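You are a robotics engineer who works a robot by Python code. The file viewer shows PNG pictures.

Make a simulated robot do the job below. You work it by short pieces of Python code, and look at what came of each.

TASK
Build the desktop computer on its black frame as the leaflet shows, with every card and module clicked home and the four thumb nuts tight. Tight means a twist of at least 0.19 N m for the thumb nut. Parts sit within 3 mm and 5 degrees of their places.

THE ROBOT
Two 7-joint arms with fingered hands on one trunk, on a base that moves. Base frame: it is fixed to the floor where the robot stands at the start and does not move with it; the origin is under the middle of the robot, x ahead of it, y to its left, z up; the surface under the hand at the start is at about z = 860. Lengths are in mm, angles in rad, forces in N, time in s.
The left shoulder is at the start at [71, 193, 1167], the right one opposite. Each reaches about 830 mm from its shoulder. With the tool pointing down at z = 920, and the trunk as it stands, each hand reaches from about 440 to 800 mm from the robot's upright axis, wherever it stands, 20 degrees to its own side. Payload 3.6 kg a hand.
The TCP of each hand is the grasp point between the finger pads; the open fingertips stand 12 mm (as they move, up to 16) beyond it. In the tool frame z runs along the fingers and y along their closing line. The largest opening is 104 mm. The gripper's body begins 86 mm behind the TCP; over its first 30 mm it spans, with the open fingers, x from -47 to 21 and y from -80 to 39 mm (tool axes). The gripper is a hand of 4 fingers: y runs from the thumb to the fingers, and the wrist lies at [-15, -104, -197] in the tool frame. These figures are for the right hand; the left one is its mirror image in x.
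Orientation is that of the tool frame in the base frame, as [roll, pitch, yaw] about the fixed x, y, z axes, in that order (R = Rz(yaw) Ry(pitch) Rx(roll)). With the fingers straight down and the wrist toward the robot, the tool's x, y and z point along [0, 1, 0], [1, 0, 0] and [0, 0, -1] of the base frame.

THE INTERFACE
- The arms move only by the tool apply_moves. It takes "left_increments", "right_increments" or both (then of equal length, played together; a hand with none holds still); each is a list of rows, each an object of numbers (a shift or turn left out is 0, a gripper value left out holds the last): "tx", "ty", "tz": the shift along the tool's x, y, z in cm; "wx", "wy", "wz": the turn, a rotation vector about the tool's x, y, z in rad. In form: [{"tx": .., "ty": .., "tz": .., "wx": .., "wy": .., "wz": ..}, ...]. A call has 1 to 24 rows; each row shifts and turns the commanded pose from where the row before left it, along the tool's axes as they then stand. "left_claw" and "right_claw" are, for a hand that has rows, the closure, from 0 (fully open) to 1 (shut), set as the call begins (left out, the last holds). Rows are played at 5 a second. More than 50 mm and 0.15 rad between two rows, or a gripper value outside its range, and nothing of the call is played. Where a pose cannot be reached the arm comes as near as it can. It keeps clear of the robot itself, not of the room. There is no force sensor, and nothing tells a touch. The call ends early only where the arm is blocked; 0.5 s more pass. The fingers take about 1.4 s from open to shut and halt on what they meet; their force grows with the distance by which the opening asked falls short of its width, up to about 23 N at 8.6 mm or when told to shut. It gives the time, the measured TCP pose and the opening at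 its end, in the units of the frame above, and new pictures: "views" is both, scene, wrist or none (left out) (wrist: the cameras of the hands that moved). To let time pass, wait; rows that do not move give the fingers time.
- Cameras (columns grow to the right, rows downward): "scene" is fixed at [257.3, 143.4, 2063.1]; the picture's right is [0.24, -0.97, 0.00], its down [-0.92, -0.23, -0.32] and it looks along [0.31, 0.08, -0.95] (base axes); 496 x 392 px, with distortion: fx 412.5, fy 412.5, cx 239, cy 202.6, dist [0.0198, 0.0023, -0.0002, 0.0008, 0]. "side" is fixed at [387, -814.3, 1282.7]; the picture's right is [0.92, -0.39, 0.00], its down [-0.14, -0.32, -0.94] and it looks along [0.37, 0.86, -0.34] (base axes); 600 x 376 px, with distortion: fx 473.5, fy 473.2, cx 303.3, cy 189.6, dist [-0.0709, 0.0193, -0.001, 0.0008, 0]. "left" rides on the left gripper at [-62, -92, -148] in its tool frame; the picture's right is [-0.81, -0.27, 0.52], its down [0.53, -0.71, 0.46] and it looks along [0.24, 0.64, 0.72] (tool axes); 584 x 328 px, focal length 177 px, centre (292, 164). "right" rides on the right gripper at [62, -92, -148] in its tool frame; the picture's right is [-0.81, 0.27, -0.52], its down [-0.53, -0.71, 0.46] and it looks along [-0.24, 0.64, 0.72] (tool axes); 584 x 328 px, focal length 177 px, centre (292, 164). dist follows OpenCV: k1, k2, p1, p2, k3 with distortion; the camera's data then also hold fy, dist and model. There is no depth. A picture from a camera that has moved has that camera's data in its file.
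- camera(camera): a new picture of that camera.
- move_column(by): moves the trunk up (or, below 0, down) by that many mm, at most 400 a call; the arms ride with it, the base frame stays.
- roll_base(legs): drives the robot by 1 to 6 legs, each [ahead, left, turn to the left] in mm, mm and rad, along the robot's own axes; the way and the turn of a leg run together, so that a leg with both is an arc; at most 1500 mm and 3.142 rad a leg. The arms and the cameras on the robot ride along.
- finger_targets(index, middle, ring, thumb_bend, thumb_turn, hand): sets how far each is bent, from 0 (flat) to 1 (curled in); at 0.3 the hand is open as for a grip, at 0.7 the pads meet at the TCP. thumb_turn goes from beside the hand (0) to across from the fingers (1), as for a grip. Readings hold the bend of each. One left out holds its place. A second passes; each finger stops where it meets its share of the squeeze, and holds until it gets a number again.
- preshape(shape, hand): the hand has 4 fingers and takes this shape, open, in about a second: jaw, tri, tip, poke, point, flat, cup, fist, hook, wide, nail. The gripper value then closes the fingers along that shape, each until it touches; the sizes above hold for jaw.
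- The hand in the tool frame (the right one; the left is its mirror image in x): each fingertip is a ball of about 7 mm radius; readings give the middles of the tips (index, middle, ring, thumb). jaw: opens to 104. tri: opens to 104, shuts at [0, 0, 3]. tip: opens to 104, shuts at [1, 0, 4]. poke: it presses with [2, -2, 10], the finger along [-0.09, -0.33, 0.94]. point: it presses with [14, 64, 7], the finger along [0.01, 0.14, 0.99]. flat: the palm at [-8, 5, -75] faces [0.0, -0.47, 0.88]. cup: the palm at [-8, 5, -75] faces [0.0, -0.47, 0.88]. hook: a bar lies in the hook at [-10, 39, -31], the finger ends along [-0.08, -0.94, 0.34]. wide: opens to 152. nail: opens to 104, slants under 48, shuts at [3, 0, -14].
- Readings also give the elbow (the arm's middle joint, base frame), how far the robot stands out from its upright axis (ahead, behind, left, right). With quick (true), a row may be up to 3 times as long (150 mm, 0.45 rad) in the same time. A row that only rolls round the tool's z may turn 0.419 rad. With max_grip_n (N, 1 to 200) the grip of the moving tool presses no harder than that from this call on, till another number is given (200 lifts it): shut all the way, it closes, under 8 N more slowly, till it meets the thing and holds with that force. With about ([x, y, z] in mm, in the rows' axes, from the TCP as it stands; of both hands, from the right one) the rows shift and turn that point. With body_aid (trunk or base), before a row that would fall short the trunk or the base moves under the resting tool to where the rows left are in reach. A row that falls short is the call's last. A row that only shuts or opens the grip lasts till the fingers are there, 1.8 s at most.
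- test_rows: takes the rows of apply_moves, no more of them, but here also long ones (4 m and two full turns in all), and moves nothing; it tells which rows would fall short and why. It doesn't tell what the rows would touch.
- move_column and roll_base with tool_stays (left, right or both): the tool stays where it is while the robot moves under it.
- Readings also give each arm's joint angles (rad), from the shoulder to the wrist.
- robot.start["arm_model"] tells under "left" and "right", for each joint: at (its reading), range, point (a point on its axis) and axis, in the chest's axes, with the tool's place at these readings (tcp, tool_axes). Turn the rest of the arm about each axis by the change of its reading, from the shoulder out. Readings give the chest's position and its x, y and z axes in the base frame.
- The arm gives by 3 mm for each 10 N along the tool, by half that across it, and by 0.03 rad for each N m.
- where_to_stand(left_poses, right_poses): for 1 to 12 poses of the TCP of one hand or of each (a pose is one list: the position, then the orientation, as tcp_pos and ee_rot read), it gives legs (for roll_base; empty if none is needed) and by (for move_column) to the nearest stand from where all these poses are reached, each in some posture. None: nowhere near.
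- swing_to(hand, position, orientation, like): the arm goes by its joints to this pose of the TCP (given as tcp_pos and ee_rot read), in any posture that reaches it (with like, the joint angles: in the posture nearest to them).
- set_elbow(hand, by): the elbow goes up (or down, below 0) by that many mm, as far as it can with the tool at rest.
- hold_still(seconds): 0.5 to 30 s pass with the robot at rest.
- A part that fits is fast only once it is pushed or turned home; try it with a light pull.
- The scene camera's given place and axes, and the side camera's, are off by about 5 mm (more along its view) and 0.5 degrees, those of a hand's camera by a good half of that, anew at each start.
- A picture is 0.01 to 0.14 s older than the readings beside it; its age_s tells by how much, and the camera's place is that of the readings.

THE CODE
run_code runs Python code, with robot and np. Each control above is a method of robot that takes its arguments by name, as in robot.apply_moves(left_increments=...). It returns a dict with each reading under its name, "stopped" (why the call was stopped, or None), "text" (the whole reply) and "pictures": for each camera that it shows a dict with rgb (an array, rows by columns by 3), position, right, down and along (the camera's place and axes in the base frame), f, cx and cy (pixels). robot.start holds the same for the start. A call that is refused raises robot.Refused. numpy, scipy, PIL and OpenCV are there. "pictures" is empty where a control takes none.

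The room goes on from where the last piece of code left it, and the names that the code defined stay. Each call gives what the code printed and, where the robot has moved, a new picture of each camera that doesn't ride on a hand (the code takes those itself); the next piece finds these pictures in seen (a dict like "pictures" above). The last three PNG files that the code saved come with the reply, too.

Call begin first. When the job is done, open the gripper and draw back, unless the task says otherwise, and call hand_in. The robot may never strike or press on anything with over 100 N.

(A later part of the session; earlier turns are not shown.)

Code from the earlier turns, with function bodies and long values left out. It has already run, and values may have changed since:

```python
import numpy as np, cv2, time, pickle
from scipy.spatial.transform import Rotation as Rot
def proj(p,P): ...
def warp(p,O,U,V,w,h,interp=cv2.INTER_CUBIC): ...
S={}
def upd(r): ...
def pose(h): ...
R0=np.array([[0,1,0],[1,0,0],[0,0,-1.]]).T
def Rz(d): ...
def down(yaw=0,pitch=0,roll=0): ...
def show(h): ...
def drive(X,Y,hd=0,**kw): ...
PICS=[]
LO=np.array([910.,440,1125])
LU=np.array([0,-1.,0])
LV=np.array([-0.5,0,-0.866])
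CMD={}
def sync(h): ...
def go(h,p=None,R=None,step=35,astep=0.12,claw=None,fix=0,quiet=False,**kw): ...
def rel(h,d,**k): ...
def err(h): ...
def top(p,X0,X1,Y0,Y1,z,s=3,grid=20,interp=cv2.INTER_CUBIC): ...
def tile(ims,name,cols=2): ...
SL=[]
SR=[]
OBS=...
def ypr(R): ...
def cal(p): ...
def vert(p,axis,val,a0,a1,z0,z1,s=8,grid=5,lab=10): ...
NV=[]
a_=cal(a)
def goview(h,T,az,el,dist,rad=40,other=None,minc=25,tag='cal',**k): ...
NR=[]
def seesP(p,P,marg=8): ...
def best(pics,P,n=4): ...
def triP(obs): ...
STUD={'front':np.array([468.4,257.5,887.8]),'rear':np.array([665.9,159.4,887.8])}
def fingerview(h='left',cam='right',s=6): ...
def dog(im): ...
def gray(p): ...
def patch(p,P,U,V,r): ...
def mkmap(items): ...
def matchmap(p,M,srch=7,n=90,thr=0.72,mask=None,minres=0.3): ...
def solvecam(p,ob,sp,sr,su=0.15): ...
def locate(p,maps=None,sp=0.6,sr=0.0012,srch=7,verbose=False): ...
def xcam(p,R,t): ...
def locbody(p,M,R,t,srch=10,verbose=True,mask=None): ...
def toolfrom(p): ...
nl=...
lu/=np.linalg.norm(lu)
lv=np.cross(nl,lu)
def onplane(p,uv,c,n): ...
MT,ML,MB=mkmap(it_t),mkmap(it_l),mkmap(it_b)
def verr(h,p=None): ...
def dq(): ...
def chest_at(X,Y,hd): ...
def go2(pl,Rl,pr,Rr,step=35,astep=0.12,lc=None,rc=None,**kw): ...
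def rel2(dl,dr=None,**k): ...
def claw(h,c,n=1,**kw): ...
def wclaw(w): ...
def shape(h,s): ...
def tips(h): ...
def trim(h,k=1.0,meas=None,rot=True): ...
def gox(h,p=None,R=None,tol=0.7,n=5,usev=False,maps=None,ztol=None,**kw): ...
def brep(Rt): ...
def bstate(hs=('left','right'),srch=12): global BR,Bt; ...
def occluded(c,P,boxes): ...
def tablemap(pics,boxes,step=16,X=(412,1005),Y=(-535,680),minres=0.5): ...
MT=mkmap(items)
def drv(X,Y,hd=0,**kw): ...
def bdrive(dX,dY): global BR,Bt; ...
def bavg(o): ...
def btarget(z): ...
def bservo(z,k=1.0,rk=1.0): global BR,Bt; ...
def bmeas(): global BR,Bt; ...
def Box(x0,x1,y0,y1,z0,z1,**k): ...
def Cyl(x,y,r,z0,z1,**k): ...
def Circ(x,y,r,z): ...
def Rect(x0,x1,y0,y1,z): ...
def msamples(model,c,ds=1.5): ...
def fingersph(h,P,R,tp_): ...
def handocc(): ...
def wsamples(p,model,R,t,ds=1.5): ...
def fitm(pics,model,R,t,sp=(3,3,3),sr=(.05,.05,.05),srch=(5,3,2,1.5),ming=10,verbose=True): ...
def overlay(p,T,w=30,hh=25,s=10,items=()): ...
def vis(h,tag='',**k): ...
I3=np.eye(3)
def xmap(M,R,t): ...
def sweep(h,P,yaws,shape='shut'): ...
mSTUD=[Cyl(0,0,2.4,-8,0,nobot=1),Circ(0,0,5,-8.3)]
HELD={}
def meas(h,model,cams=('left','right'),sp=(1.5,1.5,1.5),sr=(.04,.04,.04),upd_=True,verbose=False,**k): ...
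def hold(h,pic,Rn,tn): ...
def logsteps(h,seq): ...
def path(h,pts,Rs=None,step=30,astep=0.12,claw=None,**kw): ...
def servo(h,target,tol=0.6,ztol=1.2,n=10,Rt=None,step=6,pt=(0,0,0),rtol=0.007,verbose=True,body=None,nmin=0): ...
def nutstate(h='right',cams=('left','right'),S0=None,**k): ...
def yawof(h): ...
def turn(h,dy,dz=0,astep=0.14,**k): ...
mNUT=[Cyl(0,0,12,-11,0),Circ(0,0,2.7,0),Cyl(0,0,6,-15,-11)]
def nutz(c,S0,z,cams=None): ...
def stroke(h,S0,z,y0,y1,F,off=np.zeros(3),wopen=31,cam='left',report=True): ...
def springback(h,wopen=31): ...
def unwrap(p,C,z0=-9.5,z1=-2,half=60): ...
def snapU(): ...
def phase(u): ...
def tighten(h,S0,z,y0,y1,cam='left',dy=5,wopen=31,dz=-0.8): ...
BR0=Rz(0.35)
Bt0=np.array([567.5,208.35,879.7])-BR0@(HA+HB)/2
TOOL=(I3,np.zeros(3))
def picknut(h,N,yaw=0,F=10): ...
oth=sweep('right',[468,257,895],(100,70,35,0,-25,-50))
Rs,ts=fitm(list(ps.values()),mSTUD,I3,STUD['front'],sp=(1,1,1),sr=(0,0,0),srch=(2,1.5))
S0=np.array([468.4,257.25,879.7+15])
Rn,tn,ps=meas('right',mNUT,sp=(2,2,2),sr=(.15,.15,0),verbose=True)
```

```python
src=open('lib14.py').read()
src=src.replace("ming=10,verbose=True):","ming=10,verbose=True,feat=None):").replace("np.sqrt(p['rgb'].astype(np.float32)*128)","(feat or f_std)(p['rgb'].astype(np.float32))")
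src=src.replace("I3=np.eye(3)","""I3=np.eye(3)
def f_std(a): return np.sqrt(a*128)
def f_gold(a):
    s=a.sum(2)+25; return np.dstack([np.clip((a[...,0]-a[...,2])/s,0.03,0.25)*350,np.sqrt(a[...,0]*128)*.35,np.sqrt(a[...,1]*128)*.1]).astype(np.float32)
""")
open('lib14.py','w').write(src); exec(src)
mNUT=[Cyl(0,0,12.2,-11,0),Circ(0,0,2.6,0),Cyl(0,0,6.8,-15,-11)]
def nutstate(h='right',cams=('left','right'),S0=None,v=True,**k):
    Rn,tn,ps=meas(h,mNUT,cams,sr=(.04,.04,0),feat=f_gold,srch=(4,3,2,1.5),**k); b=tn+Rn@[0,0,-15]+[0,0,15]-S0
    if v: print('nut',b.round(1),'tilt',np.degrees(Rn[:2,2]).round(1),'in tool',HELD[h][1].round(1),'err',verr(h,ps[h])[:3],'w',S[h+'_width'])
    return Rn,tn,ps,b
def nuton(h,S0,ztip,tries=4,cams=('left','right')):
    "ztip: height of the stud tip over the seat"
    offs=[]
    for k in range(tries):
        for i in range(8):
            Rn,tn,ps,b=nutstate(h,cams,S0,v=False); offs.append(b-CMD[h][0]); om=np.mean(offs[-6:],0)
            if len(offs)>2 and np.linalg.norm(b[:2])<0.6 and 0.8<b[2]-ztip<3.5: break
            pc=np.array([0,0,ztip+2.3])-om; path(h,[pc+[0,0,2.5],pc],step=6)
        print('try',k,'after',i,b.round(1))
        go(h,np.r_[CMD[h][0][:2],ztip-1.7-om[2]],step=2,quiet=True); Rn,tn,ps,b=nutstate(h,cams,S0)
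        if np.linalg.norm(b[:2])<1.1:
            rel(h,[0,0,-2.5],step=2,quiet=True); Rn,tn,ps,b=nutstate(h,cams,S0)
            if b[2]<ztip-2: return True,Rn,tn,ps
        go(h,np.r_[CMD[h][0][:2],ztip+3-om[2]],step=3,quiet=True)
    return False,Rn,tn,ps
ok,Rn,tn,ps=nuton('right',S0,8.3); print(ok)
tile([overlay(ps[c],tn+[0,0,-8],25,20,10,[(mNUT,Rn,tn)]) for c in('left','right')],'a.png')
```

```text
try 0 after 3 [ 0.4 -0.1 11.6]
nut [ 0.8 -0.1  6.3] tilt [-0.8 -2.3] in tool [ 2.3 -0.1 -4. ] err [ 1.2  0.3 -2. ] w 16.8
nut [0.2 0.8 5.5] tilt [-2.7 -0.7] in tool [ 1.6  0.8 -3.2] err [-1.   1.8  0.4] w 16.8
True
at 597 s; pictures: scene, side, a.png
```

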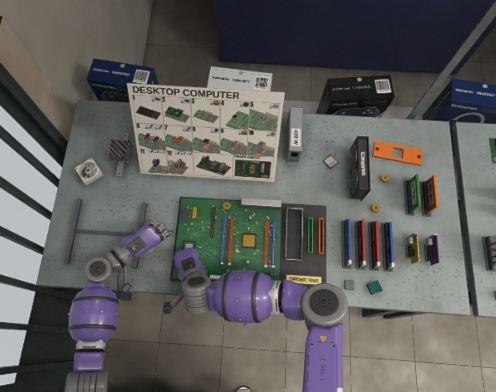

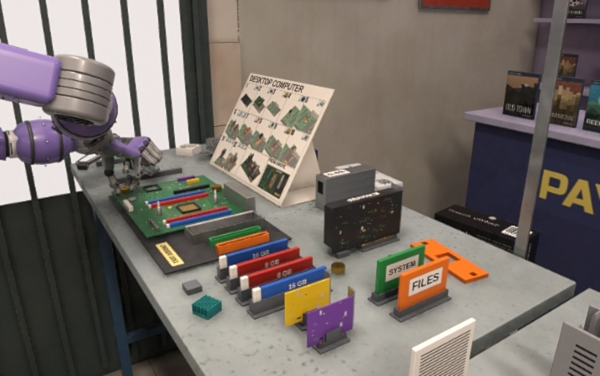

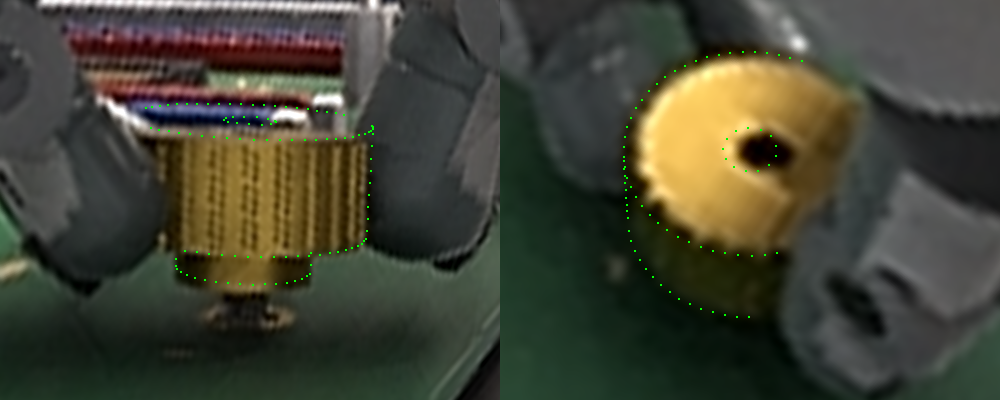

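```python
rel('right',[0,0,-3],step=2,quiet=True); nutstate(S0=S0); turn('right',-70,dz=-0.5); Rn,tn,ps,b=nutstate(S0=S0); z=b[2]
def nutz(c,S0,z,cams=None):
    ps=[vis(k) for k in (cams or [c])]; R_,t_=fitm(ps,mNUT,I3,S0+[0,0,z],sp=(.4,.4,1),sr=(.005,.005,0),srch=(3,2,1.5),verbose=False,feat=f_gold); return t_[2]-S0[2],ps
def stroke(h,S0,z,y0,y1,F,wopen=31,cam='left',dz=-1.2):
    claw(h,wclaw(wopen)); P=S0+[0,0,z+dz]; ym=(y0+y1)/2
    path(h,[P,P],[down(ym),down(y0)],astep=0.148); e0=err(h)
    if np.linalg.norm(e0[:3])>1.2: trim(h,0.5); go(h,P,down(y0),quiet=True)
    claw(h,1,max_grip_n=F); w=S[h+'_width']; f0=np.array(S[h+'_fingertips'])
    path(h,[P,P+[0,0,-0.3]],[down(ym),down(y1)],astep=0.14); e1=err(h); f1=np.array(S[h+'_fingertips']); w1=S[h+'_width']
    z,ps=nutz(cam,S0,z)
    print('z %.2f'%z,'w',w,w1,'e0',e0[:3],'e1',e1[[0,1,2,5]],'dx',(f1-f0)[[0,1,3],0].round(1))
    return z,ps
for i in range(5): z,ps=stroke('right',S0,z,100,-48,10)
tile([overlay(ps[0],S0+[0,0,-4],25,20,10,[(mNUT,I3,S0+[0,0,z])])],'a.png')
```

```text
nut [0.1 0.7 4. ] tilt [-2.8  0.8] in tool [ 2.8  2.6 -3.6] err [-2.2  0.3  1.6] w 16.9
nut [ 1.  -0.3  3. ] tilt [0.4 2.5] in tool [ 0.8  1.5 -3.2] err [-1.   3.9  1.5] w 16.9
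z 2.58 w 18.9 17.4 e0 [-0.1  0.8  0. ] e1 [-0.8  2.2 -0.7 -1.1] dx [0.7 0.  0.1]
z 2.29 w 17.7 17.2 e0 [-1.3  1.5 -1.3] e1 [-1.   0.3  0.7  0.9] dx [0.  1.6 0. ]
z 2.20 w 15.9 18.3 e0 [2.  0.5 1.4] e1 [-1.3  2.3  0.3 -3.1] dx [-0.2  0.  -0.5]
z 1.62 w 19.6 17.9 e0 [-0.2 -0.5 -0. ] e1 [-0.3  2.   1.6 -2.1] dx [-0.2 -1.4  0.9]
z 1.85 w 18.9 17.5 e0 [-0.6  1.6  2.3] e1 [-1.   0.9 -0.1 -5.1] dx [-1.5 -1.5 -1.7]
at 659 s; pictures: scene, side, a.png
```

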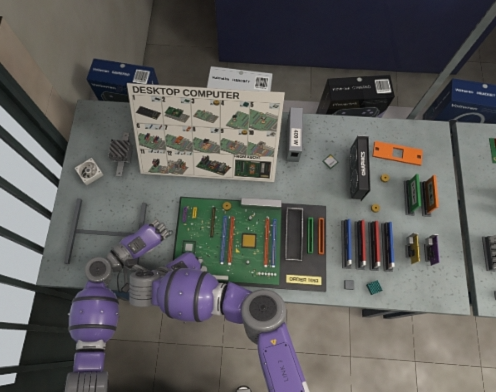

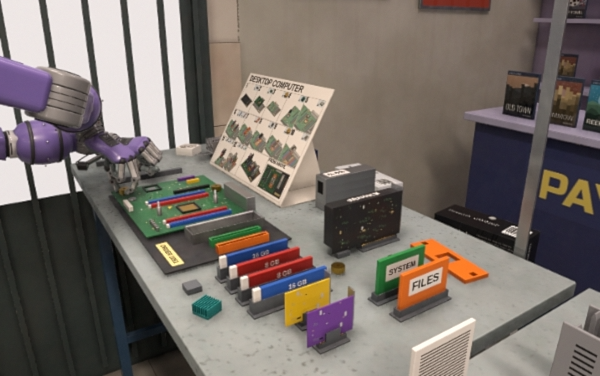

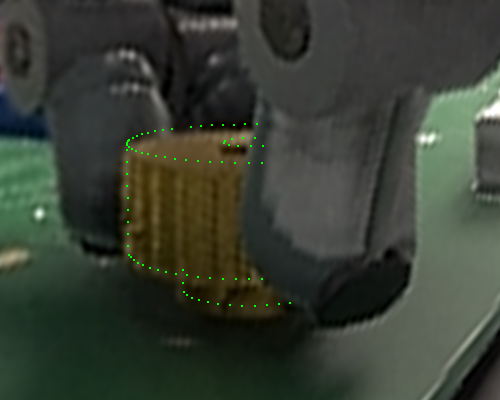

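```python
z=1.4
for i in range(6):
    z,ps=stroke('right',S0,z,100,-48,10); z=min(z,1.4-0.29*(i+1)) if i<4 else 0.1
im=tighten('right',S0,0.1,65,0)
tile([overlay(ps[0],S0+[0,0,-4],25,20,10,[(mNUT,I3,S0+[0,0,0])]),im],'a.png')
```

```text
z 0.92 w 19.8 19.7 e0 [-1.2  1.9 -0.8] e1 [ 0.6  0.6  0.8 -3.1] dx [-0.7  1.2  0.1]
z 1.24 w 18.9 19.9 e0 [-0.7  0.3  1. ] e1 [-0.9 -0.2  1.1 -5.1] dx [-0.5 -0.4 -1. ]
z 0.31 w 18.7 20.3 e0 [ 0.2 -0.4  0.8] e1 [-1.6  0.7  0.4 -5.1] dx [ 0.1 -0.1 -0.7]
z 0.06 w 20.2 19.0 e0 [ 0.8 -1.1  0.7] e1 [ 0.1  0.6  2.  -1.1] dx [ 0.3  0.2 -0.3]
z -0.07 w 19.6 19.0 e0 [ 0.2 -0.3  1.7] e1 [-1.1 -0.9  1.4 -3.1] dx [-0.4 -0.2 -2.5]
z -0.14 w 18.9 15.3 e0 [-0.3 -0.9  0.9] e1 [-1.3  1.6 -0.1 -0.1] dx [0.1 0.1 2.5]
w 13.5 z 0.03
springback mrad [-0.2  0.7 10.3] mm [ 0.4 -0.5 -0.3] tips dx [-2.2  1.6  0.3] dq [ 0.  2.  0.  2.  0.  3. -3.] free err [-1.3  0.1 -0.3 -0.2  2.9 -5.3]
nut turn [ -2.  -1.  -6.  -9. -12. -15. -20. -23. -28. -35. -31. -34. -38. -39.] yawerr [-2.  2.  1.  2. -3. -3.  7. -0.  7.  4.  3.  2.  5.  3. -4.]
at 745 s; pictures: scene, side, a.png
```

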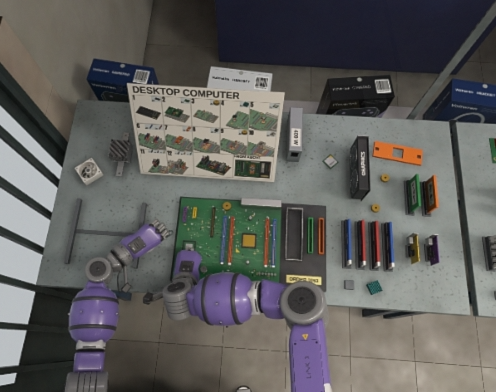

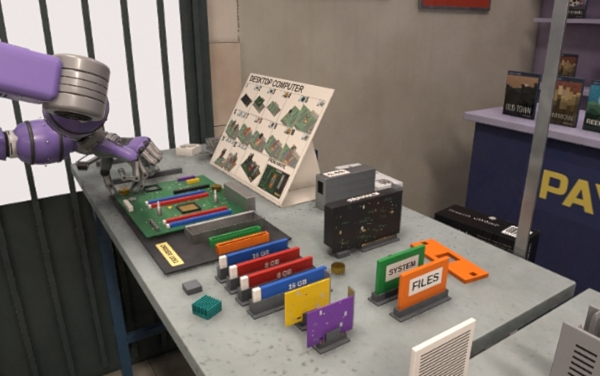

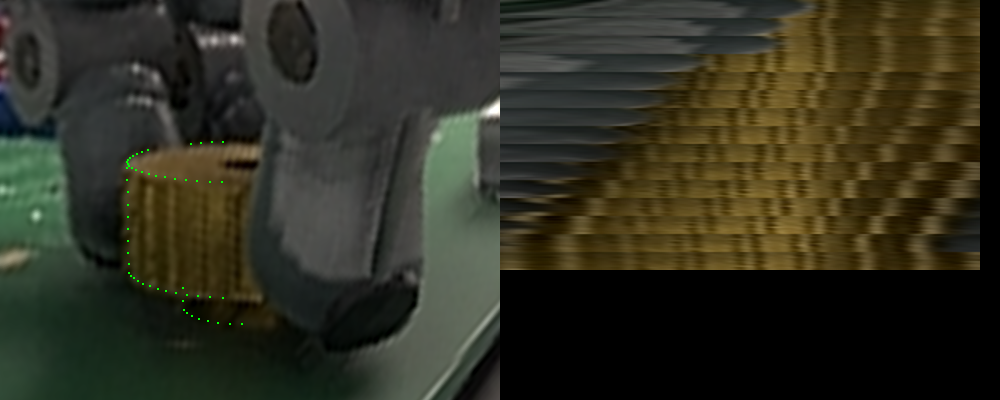

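```python
im=tighten('right',S0,0.0,50,10)
rel('right',[0,0,60],step=10,quiet=True); trim('right',.7)
pl=vis('left'); pr=vis('right'); R_,t_=fitm([pl,pr],mNUT,I3,S0,sp=(1,1,1),sr=(.03,.03,0))
pr2=locate(PICS[pr['id']],maps=[MT,ML],verbose=True); brep(locbody(pr2,MB,BR0,Bt0))
ims=[im,overlay(pl,S0,25,17,9,[(mNUT,R_,t_)])]
for p in best(SR+NR,[470,-275,875],2): ims.append(top(p,440,500,-310,-240,875,s=7,grid=10))
for p in best(SL+NV,[538,628,884],2): ims.append(top(p,508,568,593,663,884,s=7,grid=10))
tile(ims,'a.png',2)
```

```text
w 12.7 z 0.0
springback mrad [-4.3 -2.  -2.6] mm [-1.4 -5.3  0.1] tips dx [ 0.4  0.  -1.1] dq [ 0.  6. -4.  3.  0.  0. -2.] free err [ 1.3 -1.1  0.4 -5.7 -1.5 -2.9]
nut turn [ 1. -0.  1. -2. -0.  1. -1. -1.  1.] yawerr [ 0. -0.  0.  5.  4.  3.  1. -3. -3. -3.]
fit [468.6  257.44 894.65] rot [-0.  -0.4  0.1] n [112, 96] inl 0.74
loc n 136 / 138 med 0.1 d [ 0.8  0.3 -0.   0.3  0.1  0.2]
body n 13 / 13 med 0.07
 A [667.7 157.1 878.9]  B [470.  255.4 877.8] rot deg [-0.49 -0.07  0.08]
at 759 s; pictures: scene, side, a.png
```

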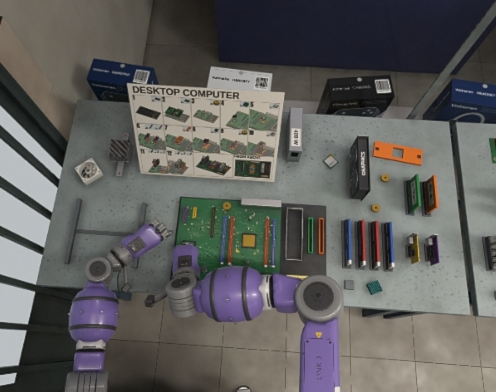

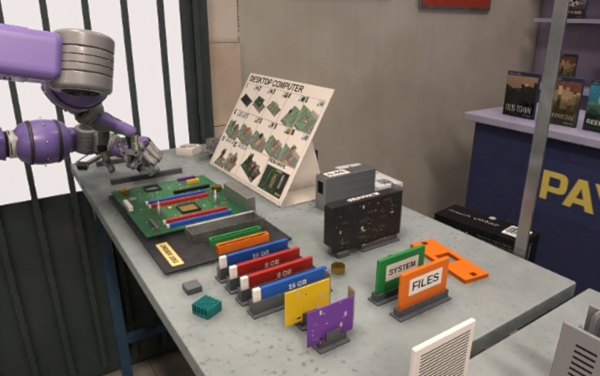

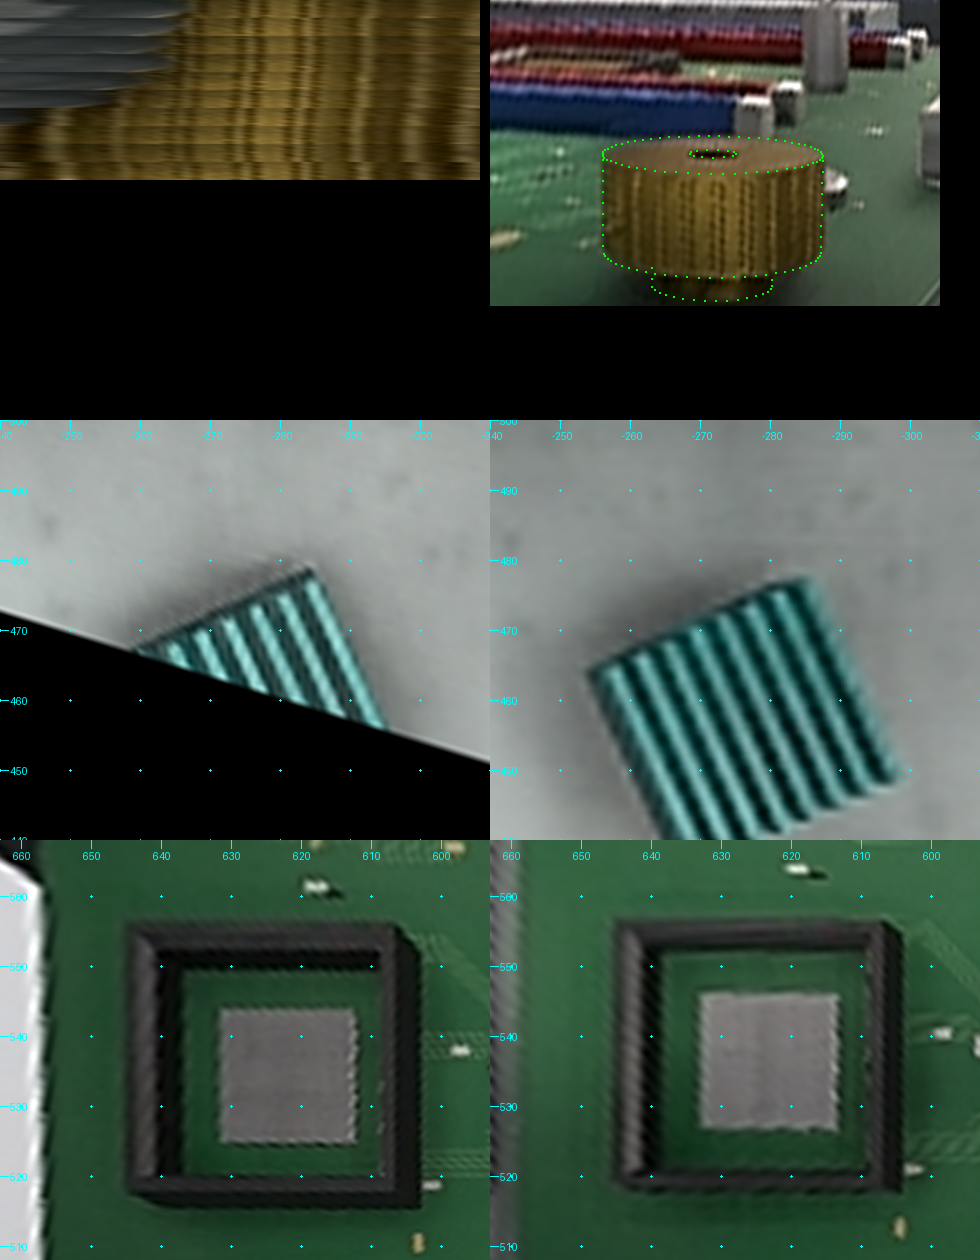

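```python
def leafzoom(a,b,w,hh,s=10,n=3):
    C=LO+a*LU+b*LV; C=C-nl*((C-c_leaf)@nl); L=[]
    for p in PICS:
        if p['h'] not in('left','right') or p['tag'] not in('leaf','cal','survey','hand','leaf2') : continue
        q=cal(p); cs=[C+i*w*lu+j*hh*lv for i in(-1,1) for j in(-1,1)]
        if all(seesP(q,x,2) for x in cs): L.append((np.linalg.svd(np.array([proj(q,C+lu)-proj(q,C),proj(q,C+lv)-proj(q,C)]))[1].prod()**.5,q))
    L.sort(key=lambda x:-x[0]); L=[l for l in L if l[0]>0.75*L[0][0]][:n]
    return np.mean([warp(q,C-w*lu-hh*lv,lu/s,lv/s,int(2*w*s),int(2*hh*s)) for r,q in L],0).astype(np.uint8)
c_leaf=ML['P'].mean(0)
def bright(a,g=0.7): return (255*(a/255.)**g).astype(np.uint8)
tile([bright(leafzoom(*k,n=1),.6) for k in[(290,75,22,16),(315,38,22,16),(210,160,22,16),(232,126,22,16),(372,160,22,16),(132,160,22,16),(308,255,22,16),(348,252,22,16),(385,248,22,16)]],'a.png',3)
```

```text
at 759 s; pictures: a.png
```

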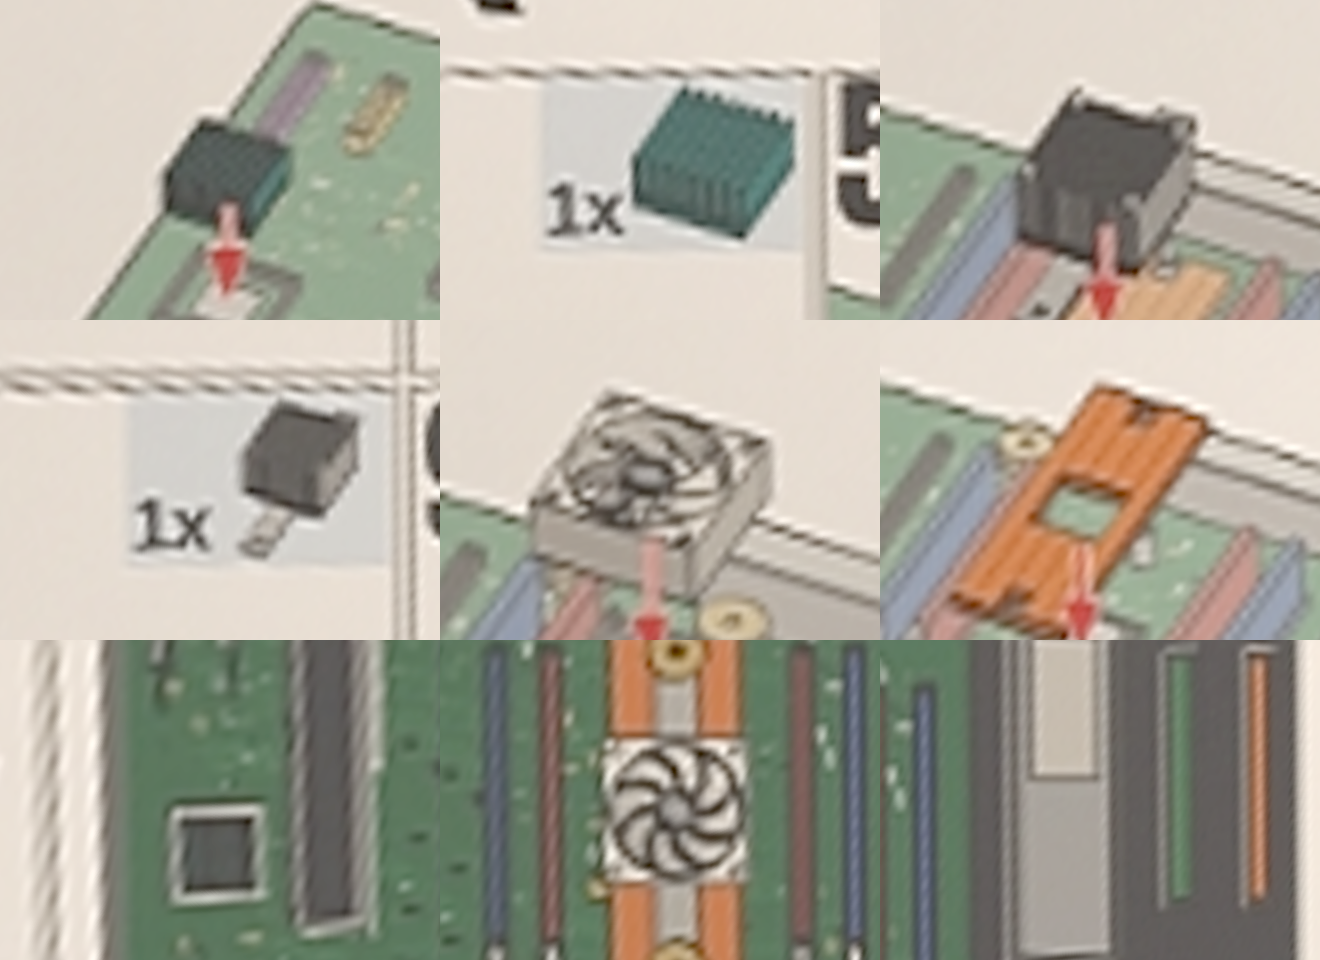

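```python
def BW(x,y,z=0): return BR0@np.array([x,y,878.6+z])+Bt0
rel('left',[-20,20,90],quiet=True); go('left',[520,450,1080],down(-10,15,0),quiet=True); trim('left'); show('left')
go('right',[500,100,1020],down(30),quiet=True)
drv(-10,-200,0); show('right')
go('right',[456,-276,930],down(23.4),claw=wclaw(44),quiet=True); trim('right')
mHS=[Box(-16,16,-16,16,-15,0)]
p=vis('right',verbose=True)
old=[dict(cal(q),occ=[]) for q in best(SR+NR,[456,-276,875],3)]
R_,t_=fitm([p]+old,mHS,Rz(23.4),[456.5,-276,875],sp=(2,2,2),sr=(0,0,.05))
tile([overlay(q,t_+[0,0,-6],32,28,7,[(mHS,R_,t_)]) for q in [p]+old],'a.png',4)
```

```text
left pos [ 521.7  450.3 1078.5] ypr [-10.   14.4   0.2] w 0.1 q [0.937, 0.567, -0.318, 1.791, 0.738, -1.314, 0.089] elb [ 136.  542. 1088.] t 762.4
base [  -6.6 -199.7    0.1]
right pos [ 481.3 -344.7 1020. ] ypr [18.7 -0.   0.1] w 31.4 q [1.833, 0.955, -1.78, 2.03, 0.944, -0.956, 0.981] elb [ 232. -631. 1273.] t 767.6
loc n 31 / 35 med 0.11 d [-1.  -0.1  0.8  0.6  1.   0.2]
fit [ 456.93 -277.23  875.27] rot [24.6  0.   0. ] n [129, 156] inl 0.66
at 769 s; pictures: scene, side, a.png
```

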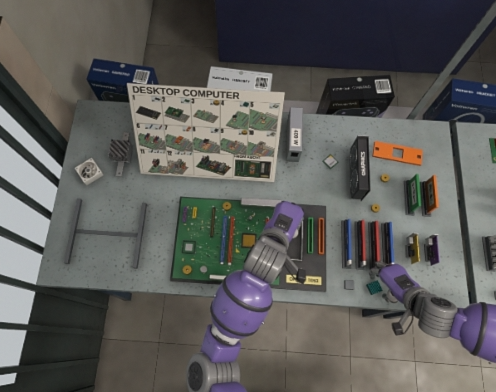

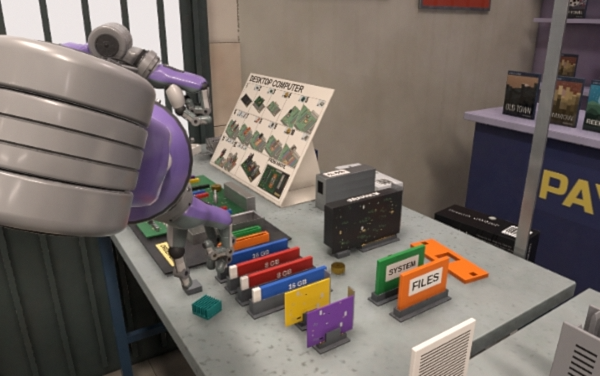

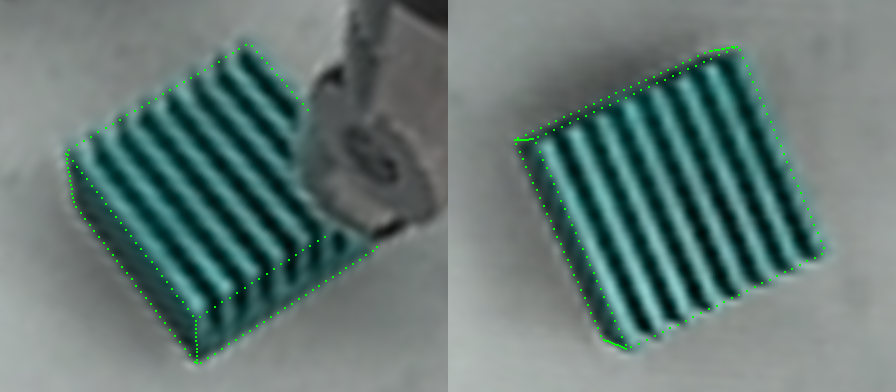

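```python
for hh,w in ((16,15.6),(16,16),(17,15.6)):
    m=[Box(-w,w,-w,w,-hh,0)]; R_,t_=fitm([p]+old,m,Rz(24.6),[457,-277.2,860+hh],sp=(2,2,.01),sr=(0,0,.05))
mHS=[Box(-15.7,15.7,-15.7,15.7,-16,0)]; R_,t_=fitm([p]+old,mHS,Rz(24.6),[457,-277.2,876],sp=(2,2,.01),sr=(0,0,.05))
def grab(h,model,Rn,tn,P,R,F,w,up=25,lift=40,step=8,tol=0.8,pre=True,ztol=0.8):
    "go down around the part, close, measure it where it stands, lift"
    P=np.array(P,float)
    if pre: go(h,P+[0,0,up],R,claw=wclaw(w),step=20,quiet=True); trim(h,.6)
    go(h,P+[0,0,3],R,step=8,quiet=True)
    servo(h,P,body=TOOL,Rt=R,tol=tol,ztol=ztol,n=5,rtol=0.012)
    claw(h,1,max_grip_n=F); upd(robot.hold_still(seconds=0.5)); p=vis(h); print('w',S[h+'_width'],np.array(S[h+'_fingertips'])[[0,1,3]].ravel())
    Rn,tn=fitm([p],model,Rn,tn,sp=(1.5,1.5,.05),sr=(.01,.01,.03),srch=(3,2,1.5)); hold(h,p,Rn,tn); print('in tool',HELD[h][1].round(1))
    if lift:
        rel(h,[0,0,lift],step=step,quiet=True); Rn,tn,ps=meas(h,model,[h],sp=(.7,.7,.5),sr=(.03,.03,.03),srch=(3,2,1.5),verbose=True); print('in tool',HELD[h][1].round(1),'w',S[h+'_width']); p=ps[h]
    return Rn,tn,p
y=ypr(R_@R0)[0]
Rn,tn,p=grab('right',mHS,R_,t_,t_+[0,0,0]+R_@[0.5,0,0],down(y),10,42)
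overlay(p,tn+[0,0,-6],32,28,8,[(mHS,Rn,tn)]).save('a.png')
```

```text
fit [ 457.68 -279.07  876.  ] rot [24.4 -0.  -0. ] n [115, 134] inl 0.58
fit [ 458.06 -279.4   876.  ] rot [24.3  0.  -0. ] n [116, 136] inl 0.58
fit [ 457.61 -278.78  877.  ] rot [24.7 -0.  -0. ] n [115, 137] inl 0.56
fit [ 457.72 -279.11  876.  ] rot [24.5 -0.  -0. ] n [114, 134] inl 0.6
servo 6 [-1.4 -1.1 -1. ] [-0.1  1.9 -0.6] [-1.3  0.4 -0.8] rot [-5.  5.  2.]
w 25.8 [  9.   17.9   3.3  -7.5  18.5   4.5  -0.1 -21.8   3. ]
fit [ 456.03 -279.32  876.  ] rot [25.  0.  0.] n [88] inl 0.25
in tool [-0.6 -1.5 -0.9]
fit [ 453.5  -278.65  918.05] rot [26.7  0.8  1.4] n [96] inl 0.3
in tool [-0.4 -2.3 -0.6] w 25.8
at 778 s; pictures: scene, side, a.png
```

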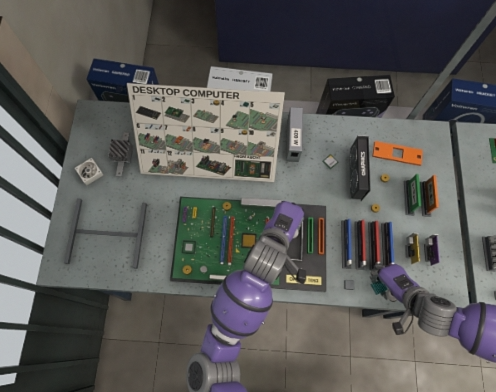

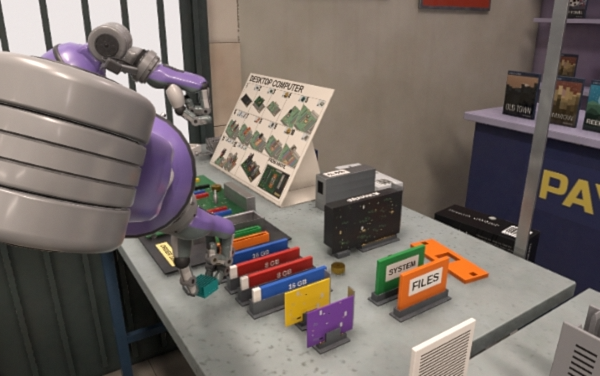

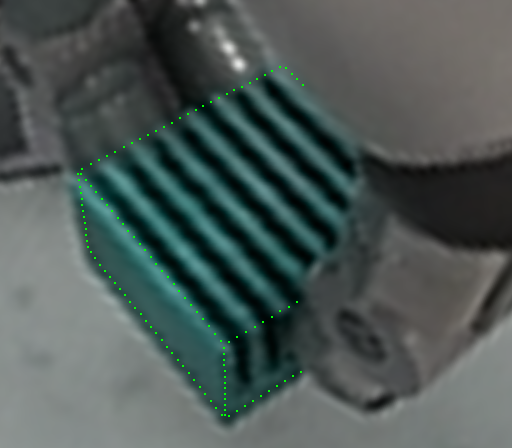

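```python
def f_teal(a):
    s=a.sum(2)+25; return np.dstack([np.clip((a[...,2]-a[...,0])/s,0.04,0.14)*600,np.sqrt(a[...,1]*128)*.1,0*s]).astype(np.float32)
go('right',[500,-250,1000],down(0.35),quiet=True)
go('left',[520,100,1080],down(-10,15,0),quiet=True)
drv(50,190,5); SEAT=BW(537.3,625.7,5.5); print(SEAT)
go('left',[560,520,1060],quiet=True)
go('right',SEAT+[0,0,45],down(0.35),quiet=True); trim('right',.7)
oth=sweep('right',SEAT+[0,0,15],(0,))
def goview2(h,*a,**k):
    p=goview(h,*a,**k)
    if p is not None: trim(h,1)
    return p
p=goview2('left',SEAT+[0,0,10],85,18,(130,260),rad=38,other=oth,minc=25,N=15000,tol=20,yr=(-120,60))
Rn,tn,ps=meas('right',mHS,sp=(2,2,2),sr=(.05,.05,.05),verbose=True,feat=f_teal); print(HELD['right'][1].round(1))
mSEAT=[Box(-19.2,19.2,-19.2,19.2,-5.5,0)]
Rs,ts=fitm(list(ps.values()),mSEAT,BR0,SEAT,sp=(1,1,.5),sr=(0,0,0),srch=(2,1.5))
tile([overlay(ps[c],SEAT+[0,0,20],40,36,7,[(mHS,Rn,tn),(mSEAT,Rs,ts)]) for c in('left','right')],'a.png')
```

```text
base [ 48.8 191.6   5.6]
[535.78171618 260.35721557 885.2       ]
view left res 1.73 [663. 297. 934.] [-77.8  43.2  35.7] q [ 0.83  0.28 -0.43  1.02  2.03 -0.77 -2.08] clear (28.9, 'other')
fit [526.26 265.2  928.6 ] rot [ 4.2 -0.1  3.6] n [71, 68] inl 0.6
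[ 3.  -2.5 -1. ]
fit [536.07 261.05 884.9 ] rot [ 0.3 -0.   0. ] n [159, 118] inl 0.64
at 790 s; pictures: scene, side, a.png
```

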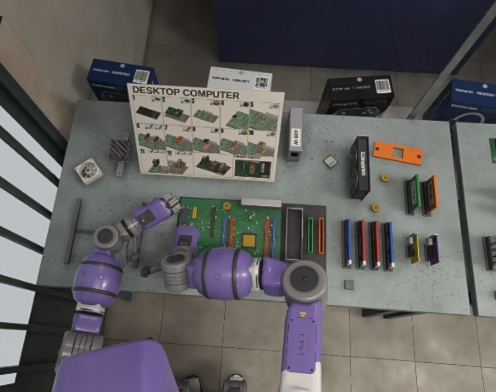

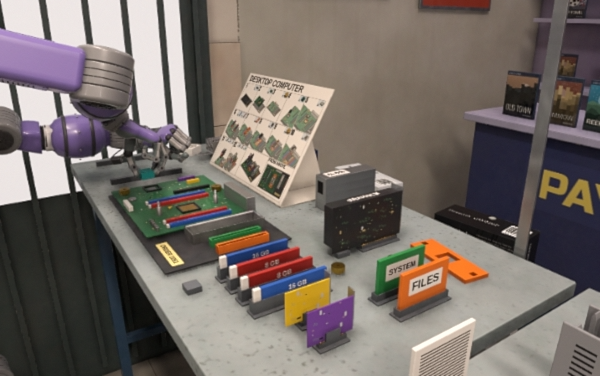

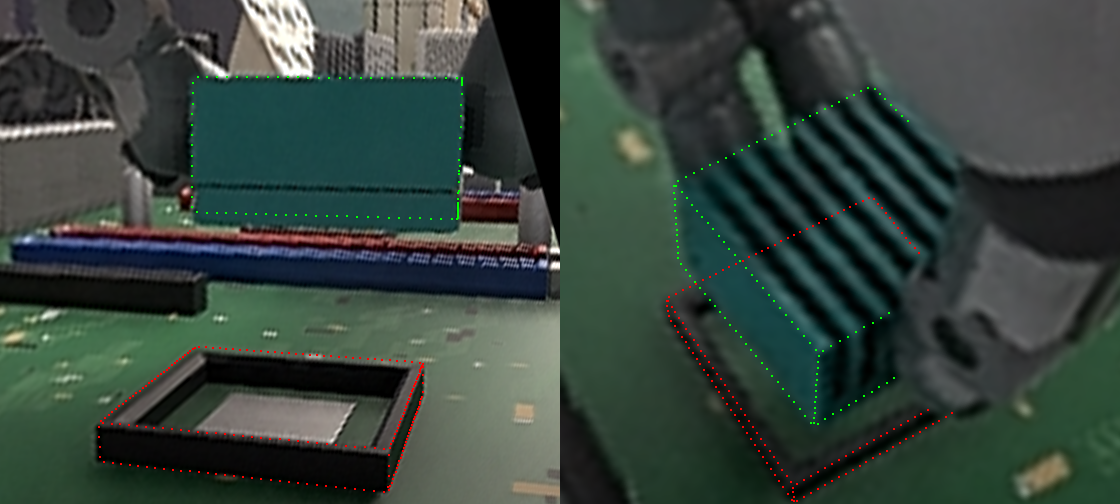

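```python
def drv(X,Y,hd=0,**kw):
    r=drive(X,Y,hd,**kw); sync('left'); sync('right'); return r
mHS=[Box(-16,16,-16,16,-18,0)]
Rn,tn,ps=meas('right',mHS,sp=(2,2,2),sr=(.05,.05,.05),verbose=True,feat=f_teal); print(HELD['right'][1].round(1))
SEAT=np.array([535.95,260.7,885.0])
def state(h,model,Rt,T,cams=('left','right'),pt=(0,0,0),v=True,**k):
    Rn,tn,ps=meas(h,model,cams,**k); b=tn+Rn@np.array(pt,float)-T; rv=Rot.from_matrix(Rn@Rt.T).as_rotvec(degrees=True)
    if v: print('d',b.round(1),'rot',rv.round(1),'in tool',HELD[h][1].round(1),'err',verr(h,ps[h])[:3],'w',S[h+'_width'])
    return Rn,tn,ps,b,rv
def align(h,model,Rt,T,dz,tol=0.5,rtol=0.8,n=8,cams=('left','right'),pt=(0,0,0),nmin=2,tolv=None,zr=(-1,1.5),rk=(1,1,1),**k):
    "hover point pt of the held part dz over T, with the part itself as feedback"
    offs=[];rots=[];L=[]
    for i in range(n+1):
        Rn,tn,ps,b,rv=state(h,model,Rt,T,cams,pt,v=False,**k); a=HELD[h][1]+HELD[h][0]@np.array(pt,float); L.append(np.r_[b-[0,0,dz],rv].round(1))
        if i==1 and np.linalg.norm(L[0][:3])>5: offs=[];rots=[]
        offs.append(b+T-CMD[h][0]-CMD[h][1]@a); rots.append(Rot.from_matrix(CMD[h][1].T@Rn))
        good=(np.abs(b[:2])<tolv).all() if tolv is not None else np.linalg.norm(b[:2])<tol
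        if (len(offs)>=nmin and good and zr[0]<b[2]-dz<zr[1] and (np.abs(rv)*rk<rtol).all()) or i==n: break
        Rc=Rt@Rot.concatenate(rots[-5:]).mean().as_matrix().T; d=Rot.from_matrix(Rc@CMD[h][1].T).as_rotvec()*np.minimum(rk,1); Rc=Rot.from_rotvec(d).as_matrix()@CMD[h][1]
        pc=T+[0,0,dz]-np.mean(offs[-6:],0)-Rc@a
        if np.linalg.norm(pc-CMD[h][0])<2.5: path(h,[pc+[0,0,2.5],pc],[Rc,Rc],step=6)
        else: path(h,[np.r_[pc[:2],max(pc[2],min(CMD[h][0][2],pc[2]+8))],pc],[Rc,Rc],step=8)
    print('align',len(L),*L[-2:]); return Rn,tn,ps,b,rv
kw=dict(pt=(0,0,-18),feat=f_teal,srch=(4,3,2,1.5))
Rn,tn,ps,b,rv=align('right',mHS,BR0,SEAT,2.5,**kw)
tile([overlay(ps[c],SEAT+[0,0,8],34,26,8,[(mHS,Rn,tn),(mSEAT,Rs,ts)]) for c in('left','right')],'a.png')
```

```text
fit [526.34 264.4  928.92] rot [ 4.1 -1.2  3.5] n [96, 72] inl 0.61
[ 2.2 -2.5 -1.3]
align 5 [ 0.5 -0.9 -0.4 -0.1 -0.6  0.6] [-0.2 -0.3 -0.3 -0.1  0.1  0. ]
at 793 s; pictures: scene, side, a.png
```

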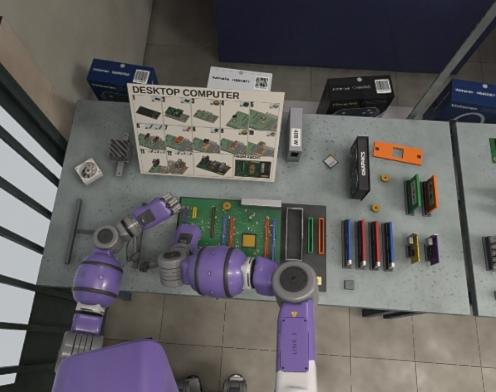

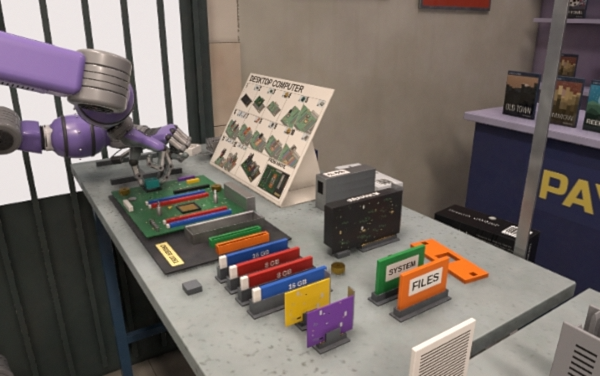

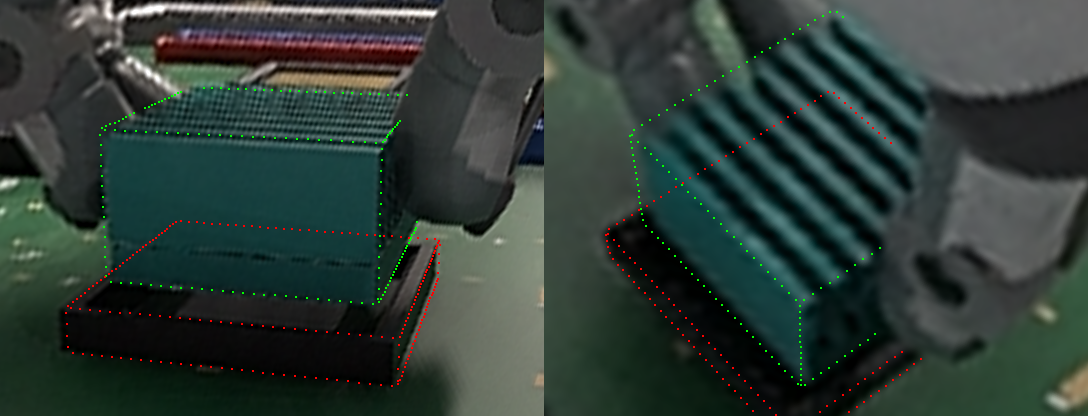

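```python
for i in range(4):
    rel('right',[0,0,-2.5],step=2.5,quiet=True); Rn,tn,ps,b,rv=state('right',mHS,BR0,SEAT,**kw)
    if i>0 and b[2]>-0.8: break
tile([overlay(ps[c],SEAT+[0,0,4],34,22,8,[(mHS,Rn,tn)]) for c in('left','right')],'a.png')
```

```text
d [-0.1  0.3 -0.7] rot [ 1.4 -0.7  1.5] in tool [ 1.4 -1.9 -0.5] err [-0.6 -0.5 -1.7] w 24.2
d [ 0.6  0.4 -2.8] rot [ 4.2 -0.2  1.8] in tool [-0.1 -2.9 -0.3] err [ 1.4  0.2 -1.3] w 24.3
d [ 0.6  1.8 -3.8] rot [ 5.4 -0.4  2.9] in tool [-0.6 -2.9 -0.8] err [ 1.4  1.7 -0.3] w 24.7
d [ 1.3  2.1 -5.8] rot [ 6.9 -0.4  2.6] in tool [ 0.3 -2.6 -0.9] err [1.7 0.7 0.1] w 24.8
at 795 s; pictures: scene, side, a.png
```

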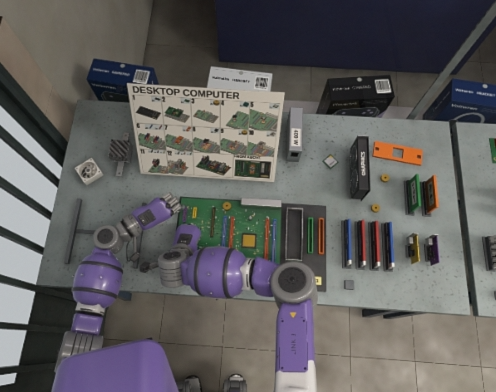

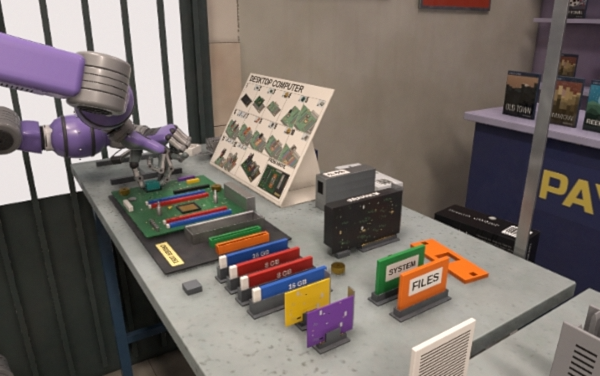

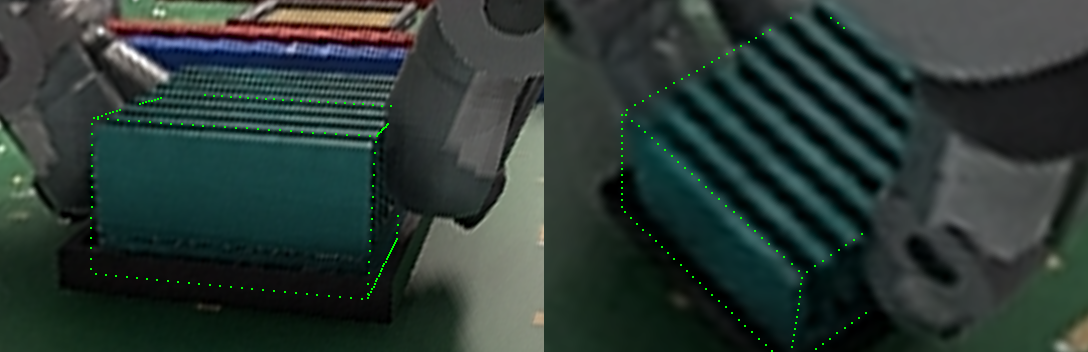

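```python
mHS2=[Box(-16,16,-16,16,-11,0,nobot=1)]
Rn,tn=fitm(list(ps.values()),mHS2,BR0,SEAT+[0,0,15],sp=(1,1,2),sr=(.04,.04,.03),feat=f_teal,srch=(4,3,2,1.5)); print(tn-[0,0,18]-SEAT)
tile([overlay(ps[c],SEAT+[0,0,4],34,22,8,[(mHS2,Rn,tn)]) for c in('left','right')],'a.png')
```

```text
fit [535.99 261.43 899.51] rot [0.9 2.3 1.5] n [71, 33] inl 0.58
[ 0.03691043  0.73359888 -3.49334457]
at 795 s; pictures: a.png
```

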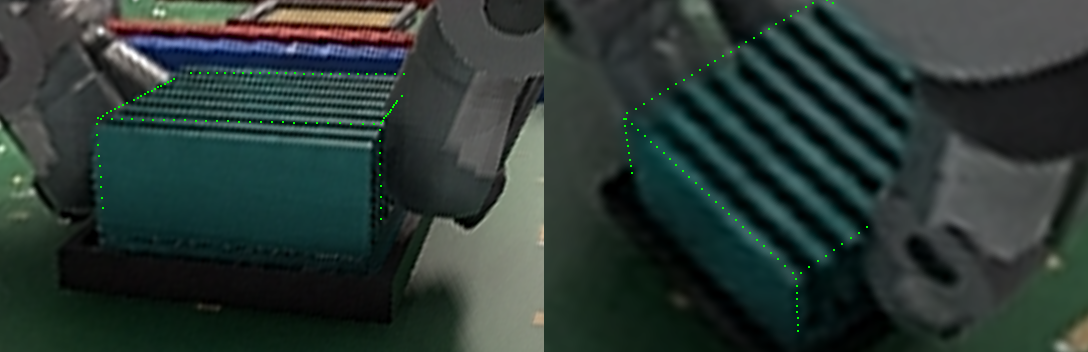

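```python
rel('right',[0,0,-1.5],quiet=True); claw('right',wclaw(42)); rel('right',[0,0,35],step=10,quiet=True); trim('right',.7)
a=vis('left'); ims=[vert(a,'y',SEAT[1]+16,510,562,876,906,s=10)]
claw('right',wclaw(6),max_grip_n=10)
def press(h,P,R,depth,step=2,tipz=11.0,back=True,log=True):
    "touch point P from above with the fingertips and go depth mm on"
    P=np.array(P,float)+[0,0,tipz]; go(h,P+[0,0,8],R,step=15,quiet=True); trim(h,.7); go(h,P+[0,0,4],R,quiet=True); L=[]
    for d in depth:
        go(h,P-[0,0,d],step=step,quiet=True); L.append((d,round(float(pose(h)[0][2]-P[2]),1),round(float(err(h)[2]),1),np.array(S[h+'_fingertips'])[[0,1,3],2].tolist()))
    if log: print(*L,sep='\n')
    if back: go(h,P+[0,0,20],step=8,quiet=True)
press('right',SEAT+[0,0,14.5],down(0),[0,3,6,8])
a=vis('left'); ims.append(vert(a,'y',SEAT[1]+16,510,562,876,906,s=10)); tile(ims,'a.png')
```

```text
(0, 1.4, 1.4, [3.8, 3.0, 3.5])
(3, 0.9, 3.9, [3.8, 3.0, 1.9])
(6, 0.5, 6.5, [4.5, 3.0, 1.4])
(8, 0.7, 8.7, [3.8, 3.0, 3.5])
at 806 s; pictures: scene, side, a.png
```

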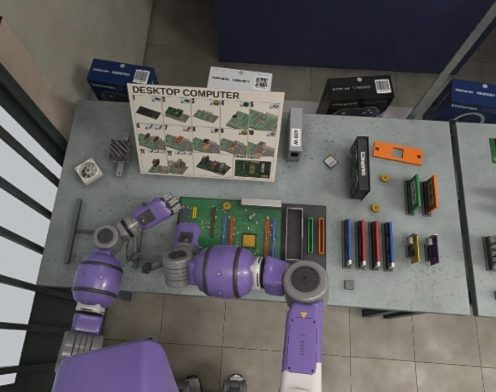

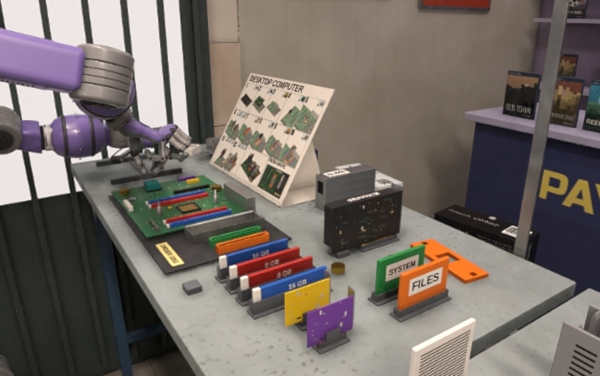

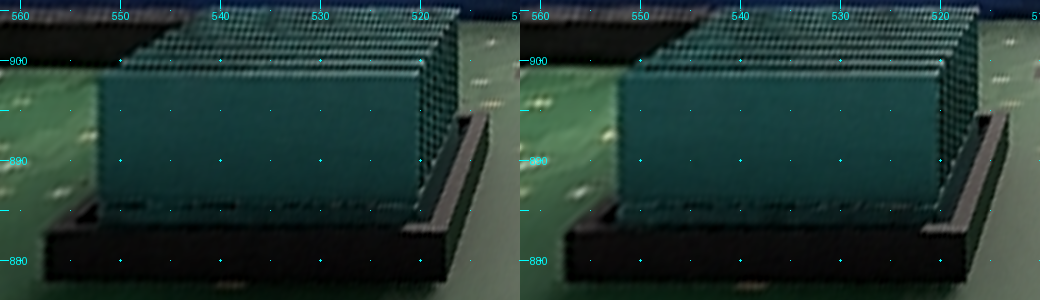

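```python
OBS['hs']=(518,554,243,279,860,900); OBS['nut1']=(653,679,147,172,860,896); OBS['nut2']=(455,481,245,270,860,896)
ims=[]
for p in best(SR+NR,[845,-157,862],3): ims.append(top(p,812,877,-190,-125,862,s=7,grid=10))
tile(ims,'a.png',3)
ims=[top(cal(NV[4]),535,600,420,485,883.6,s=7,grid=10),top(cal(NV[1]),535,600,420,485,883.6,s=7,grid=10),vert(cal(a_),'x',545,425,490,865,900,s=7)]
tile(ims,'b.png',3)
```

```text
at 806 s; pictures: a.png, b.png
```

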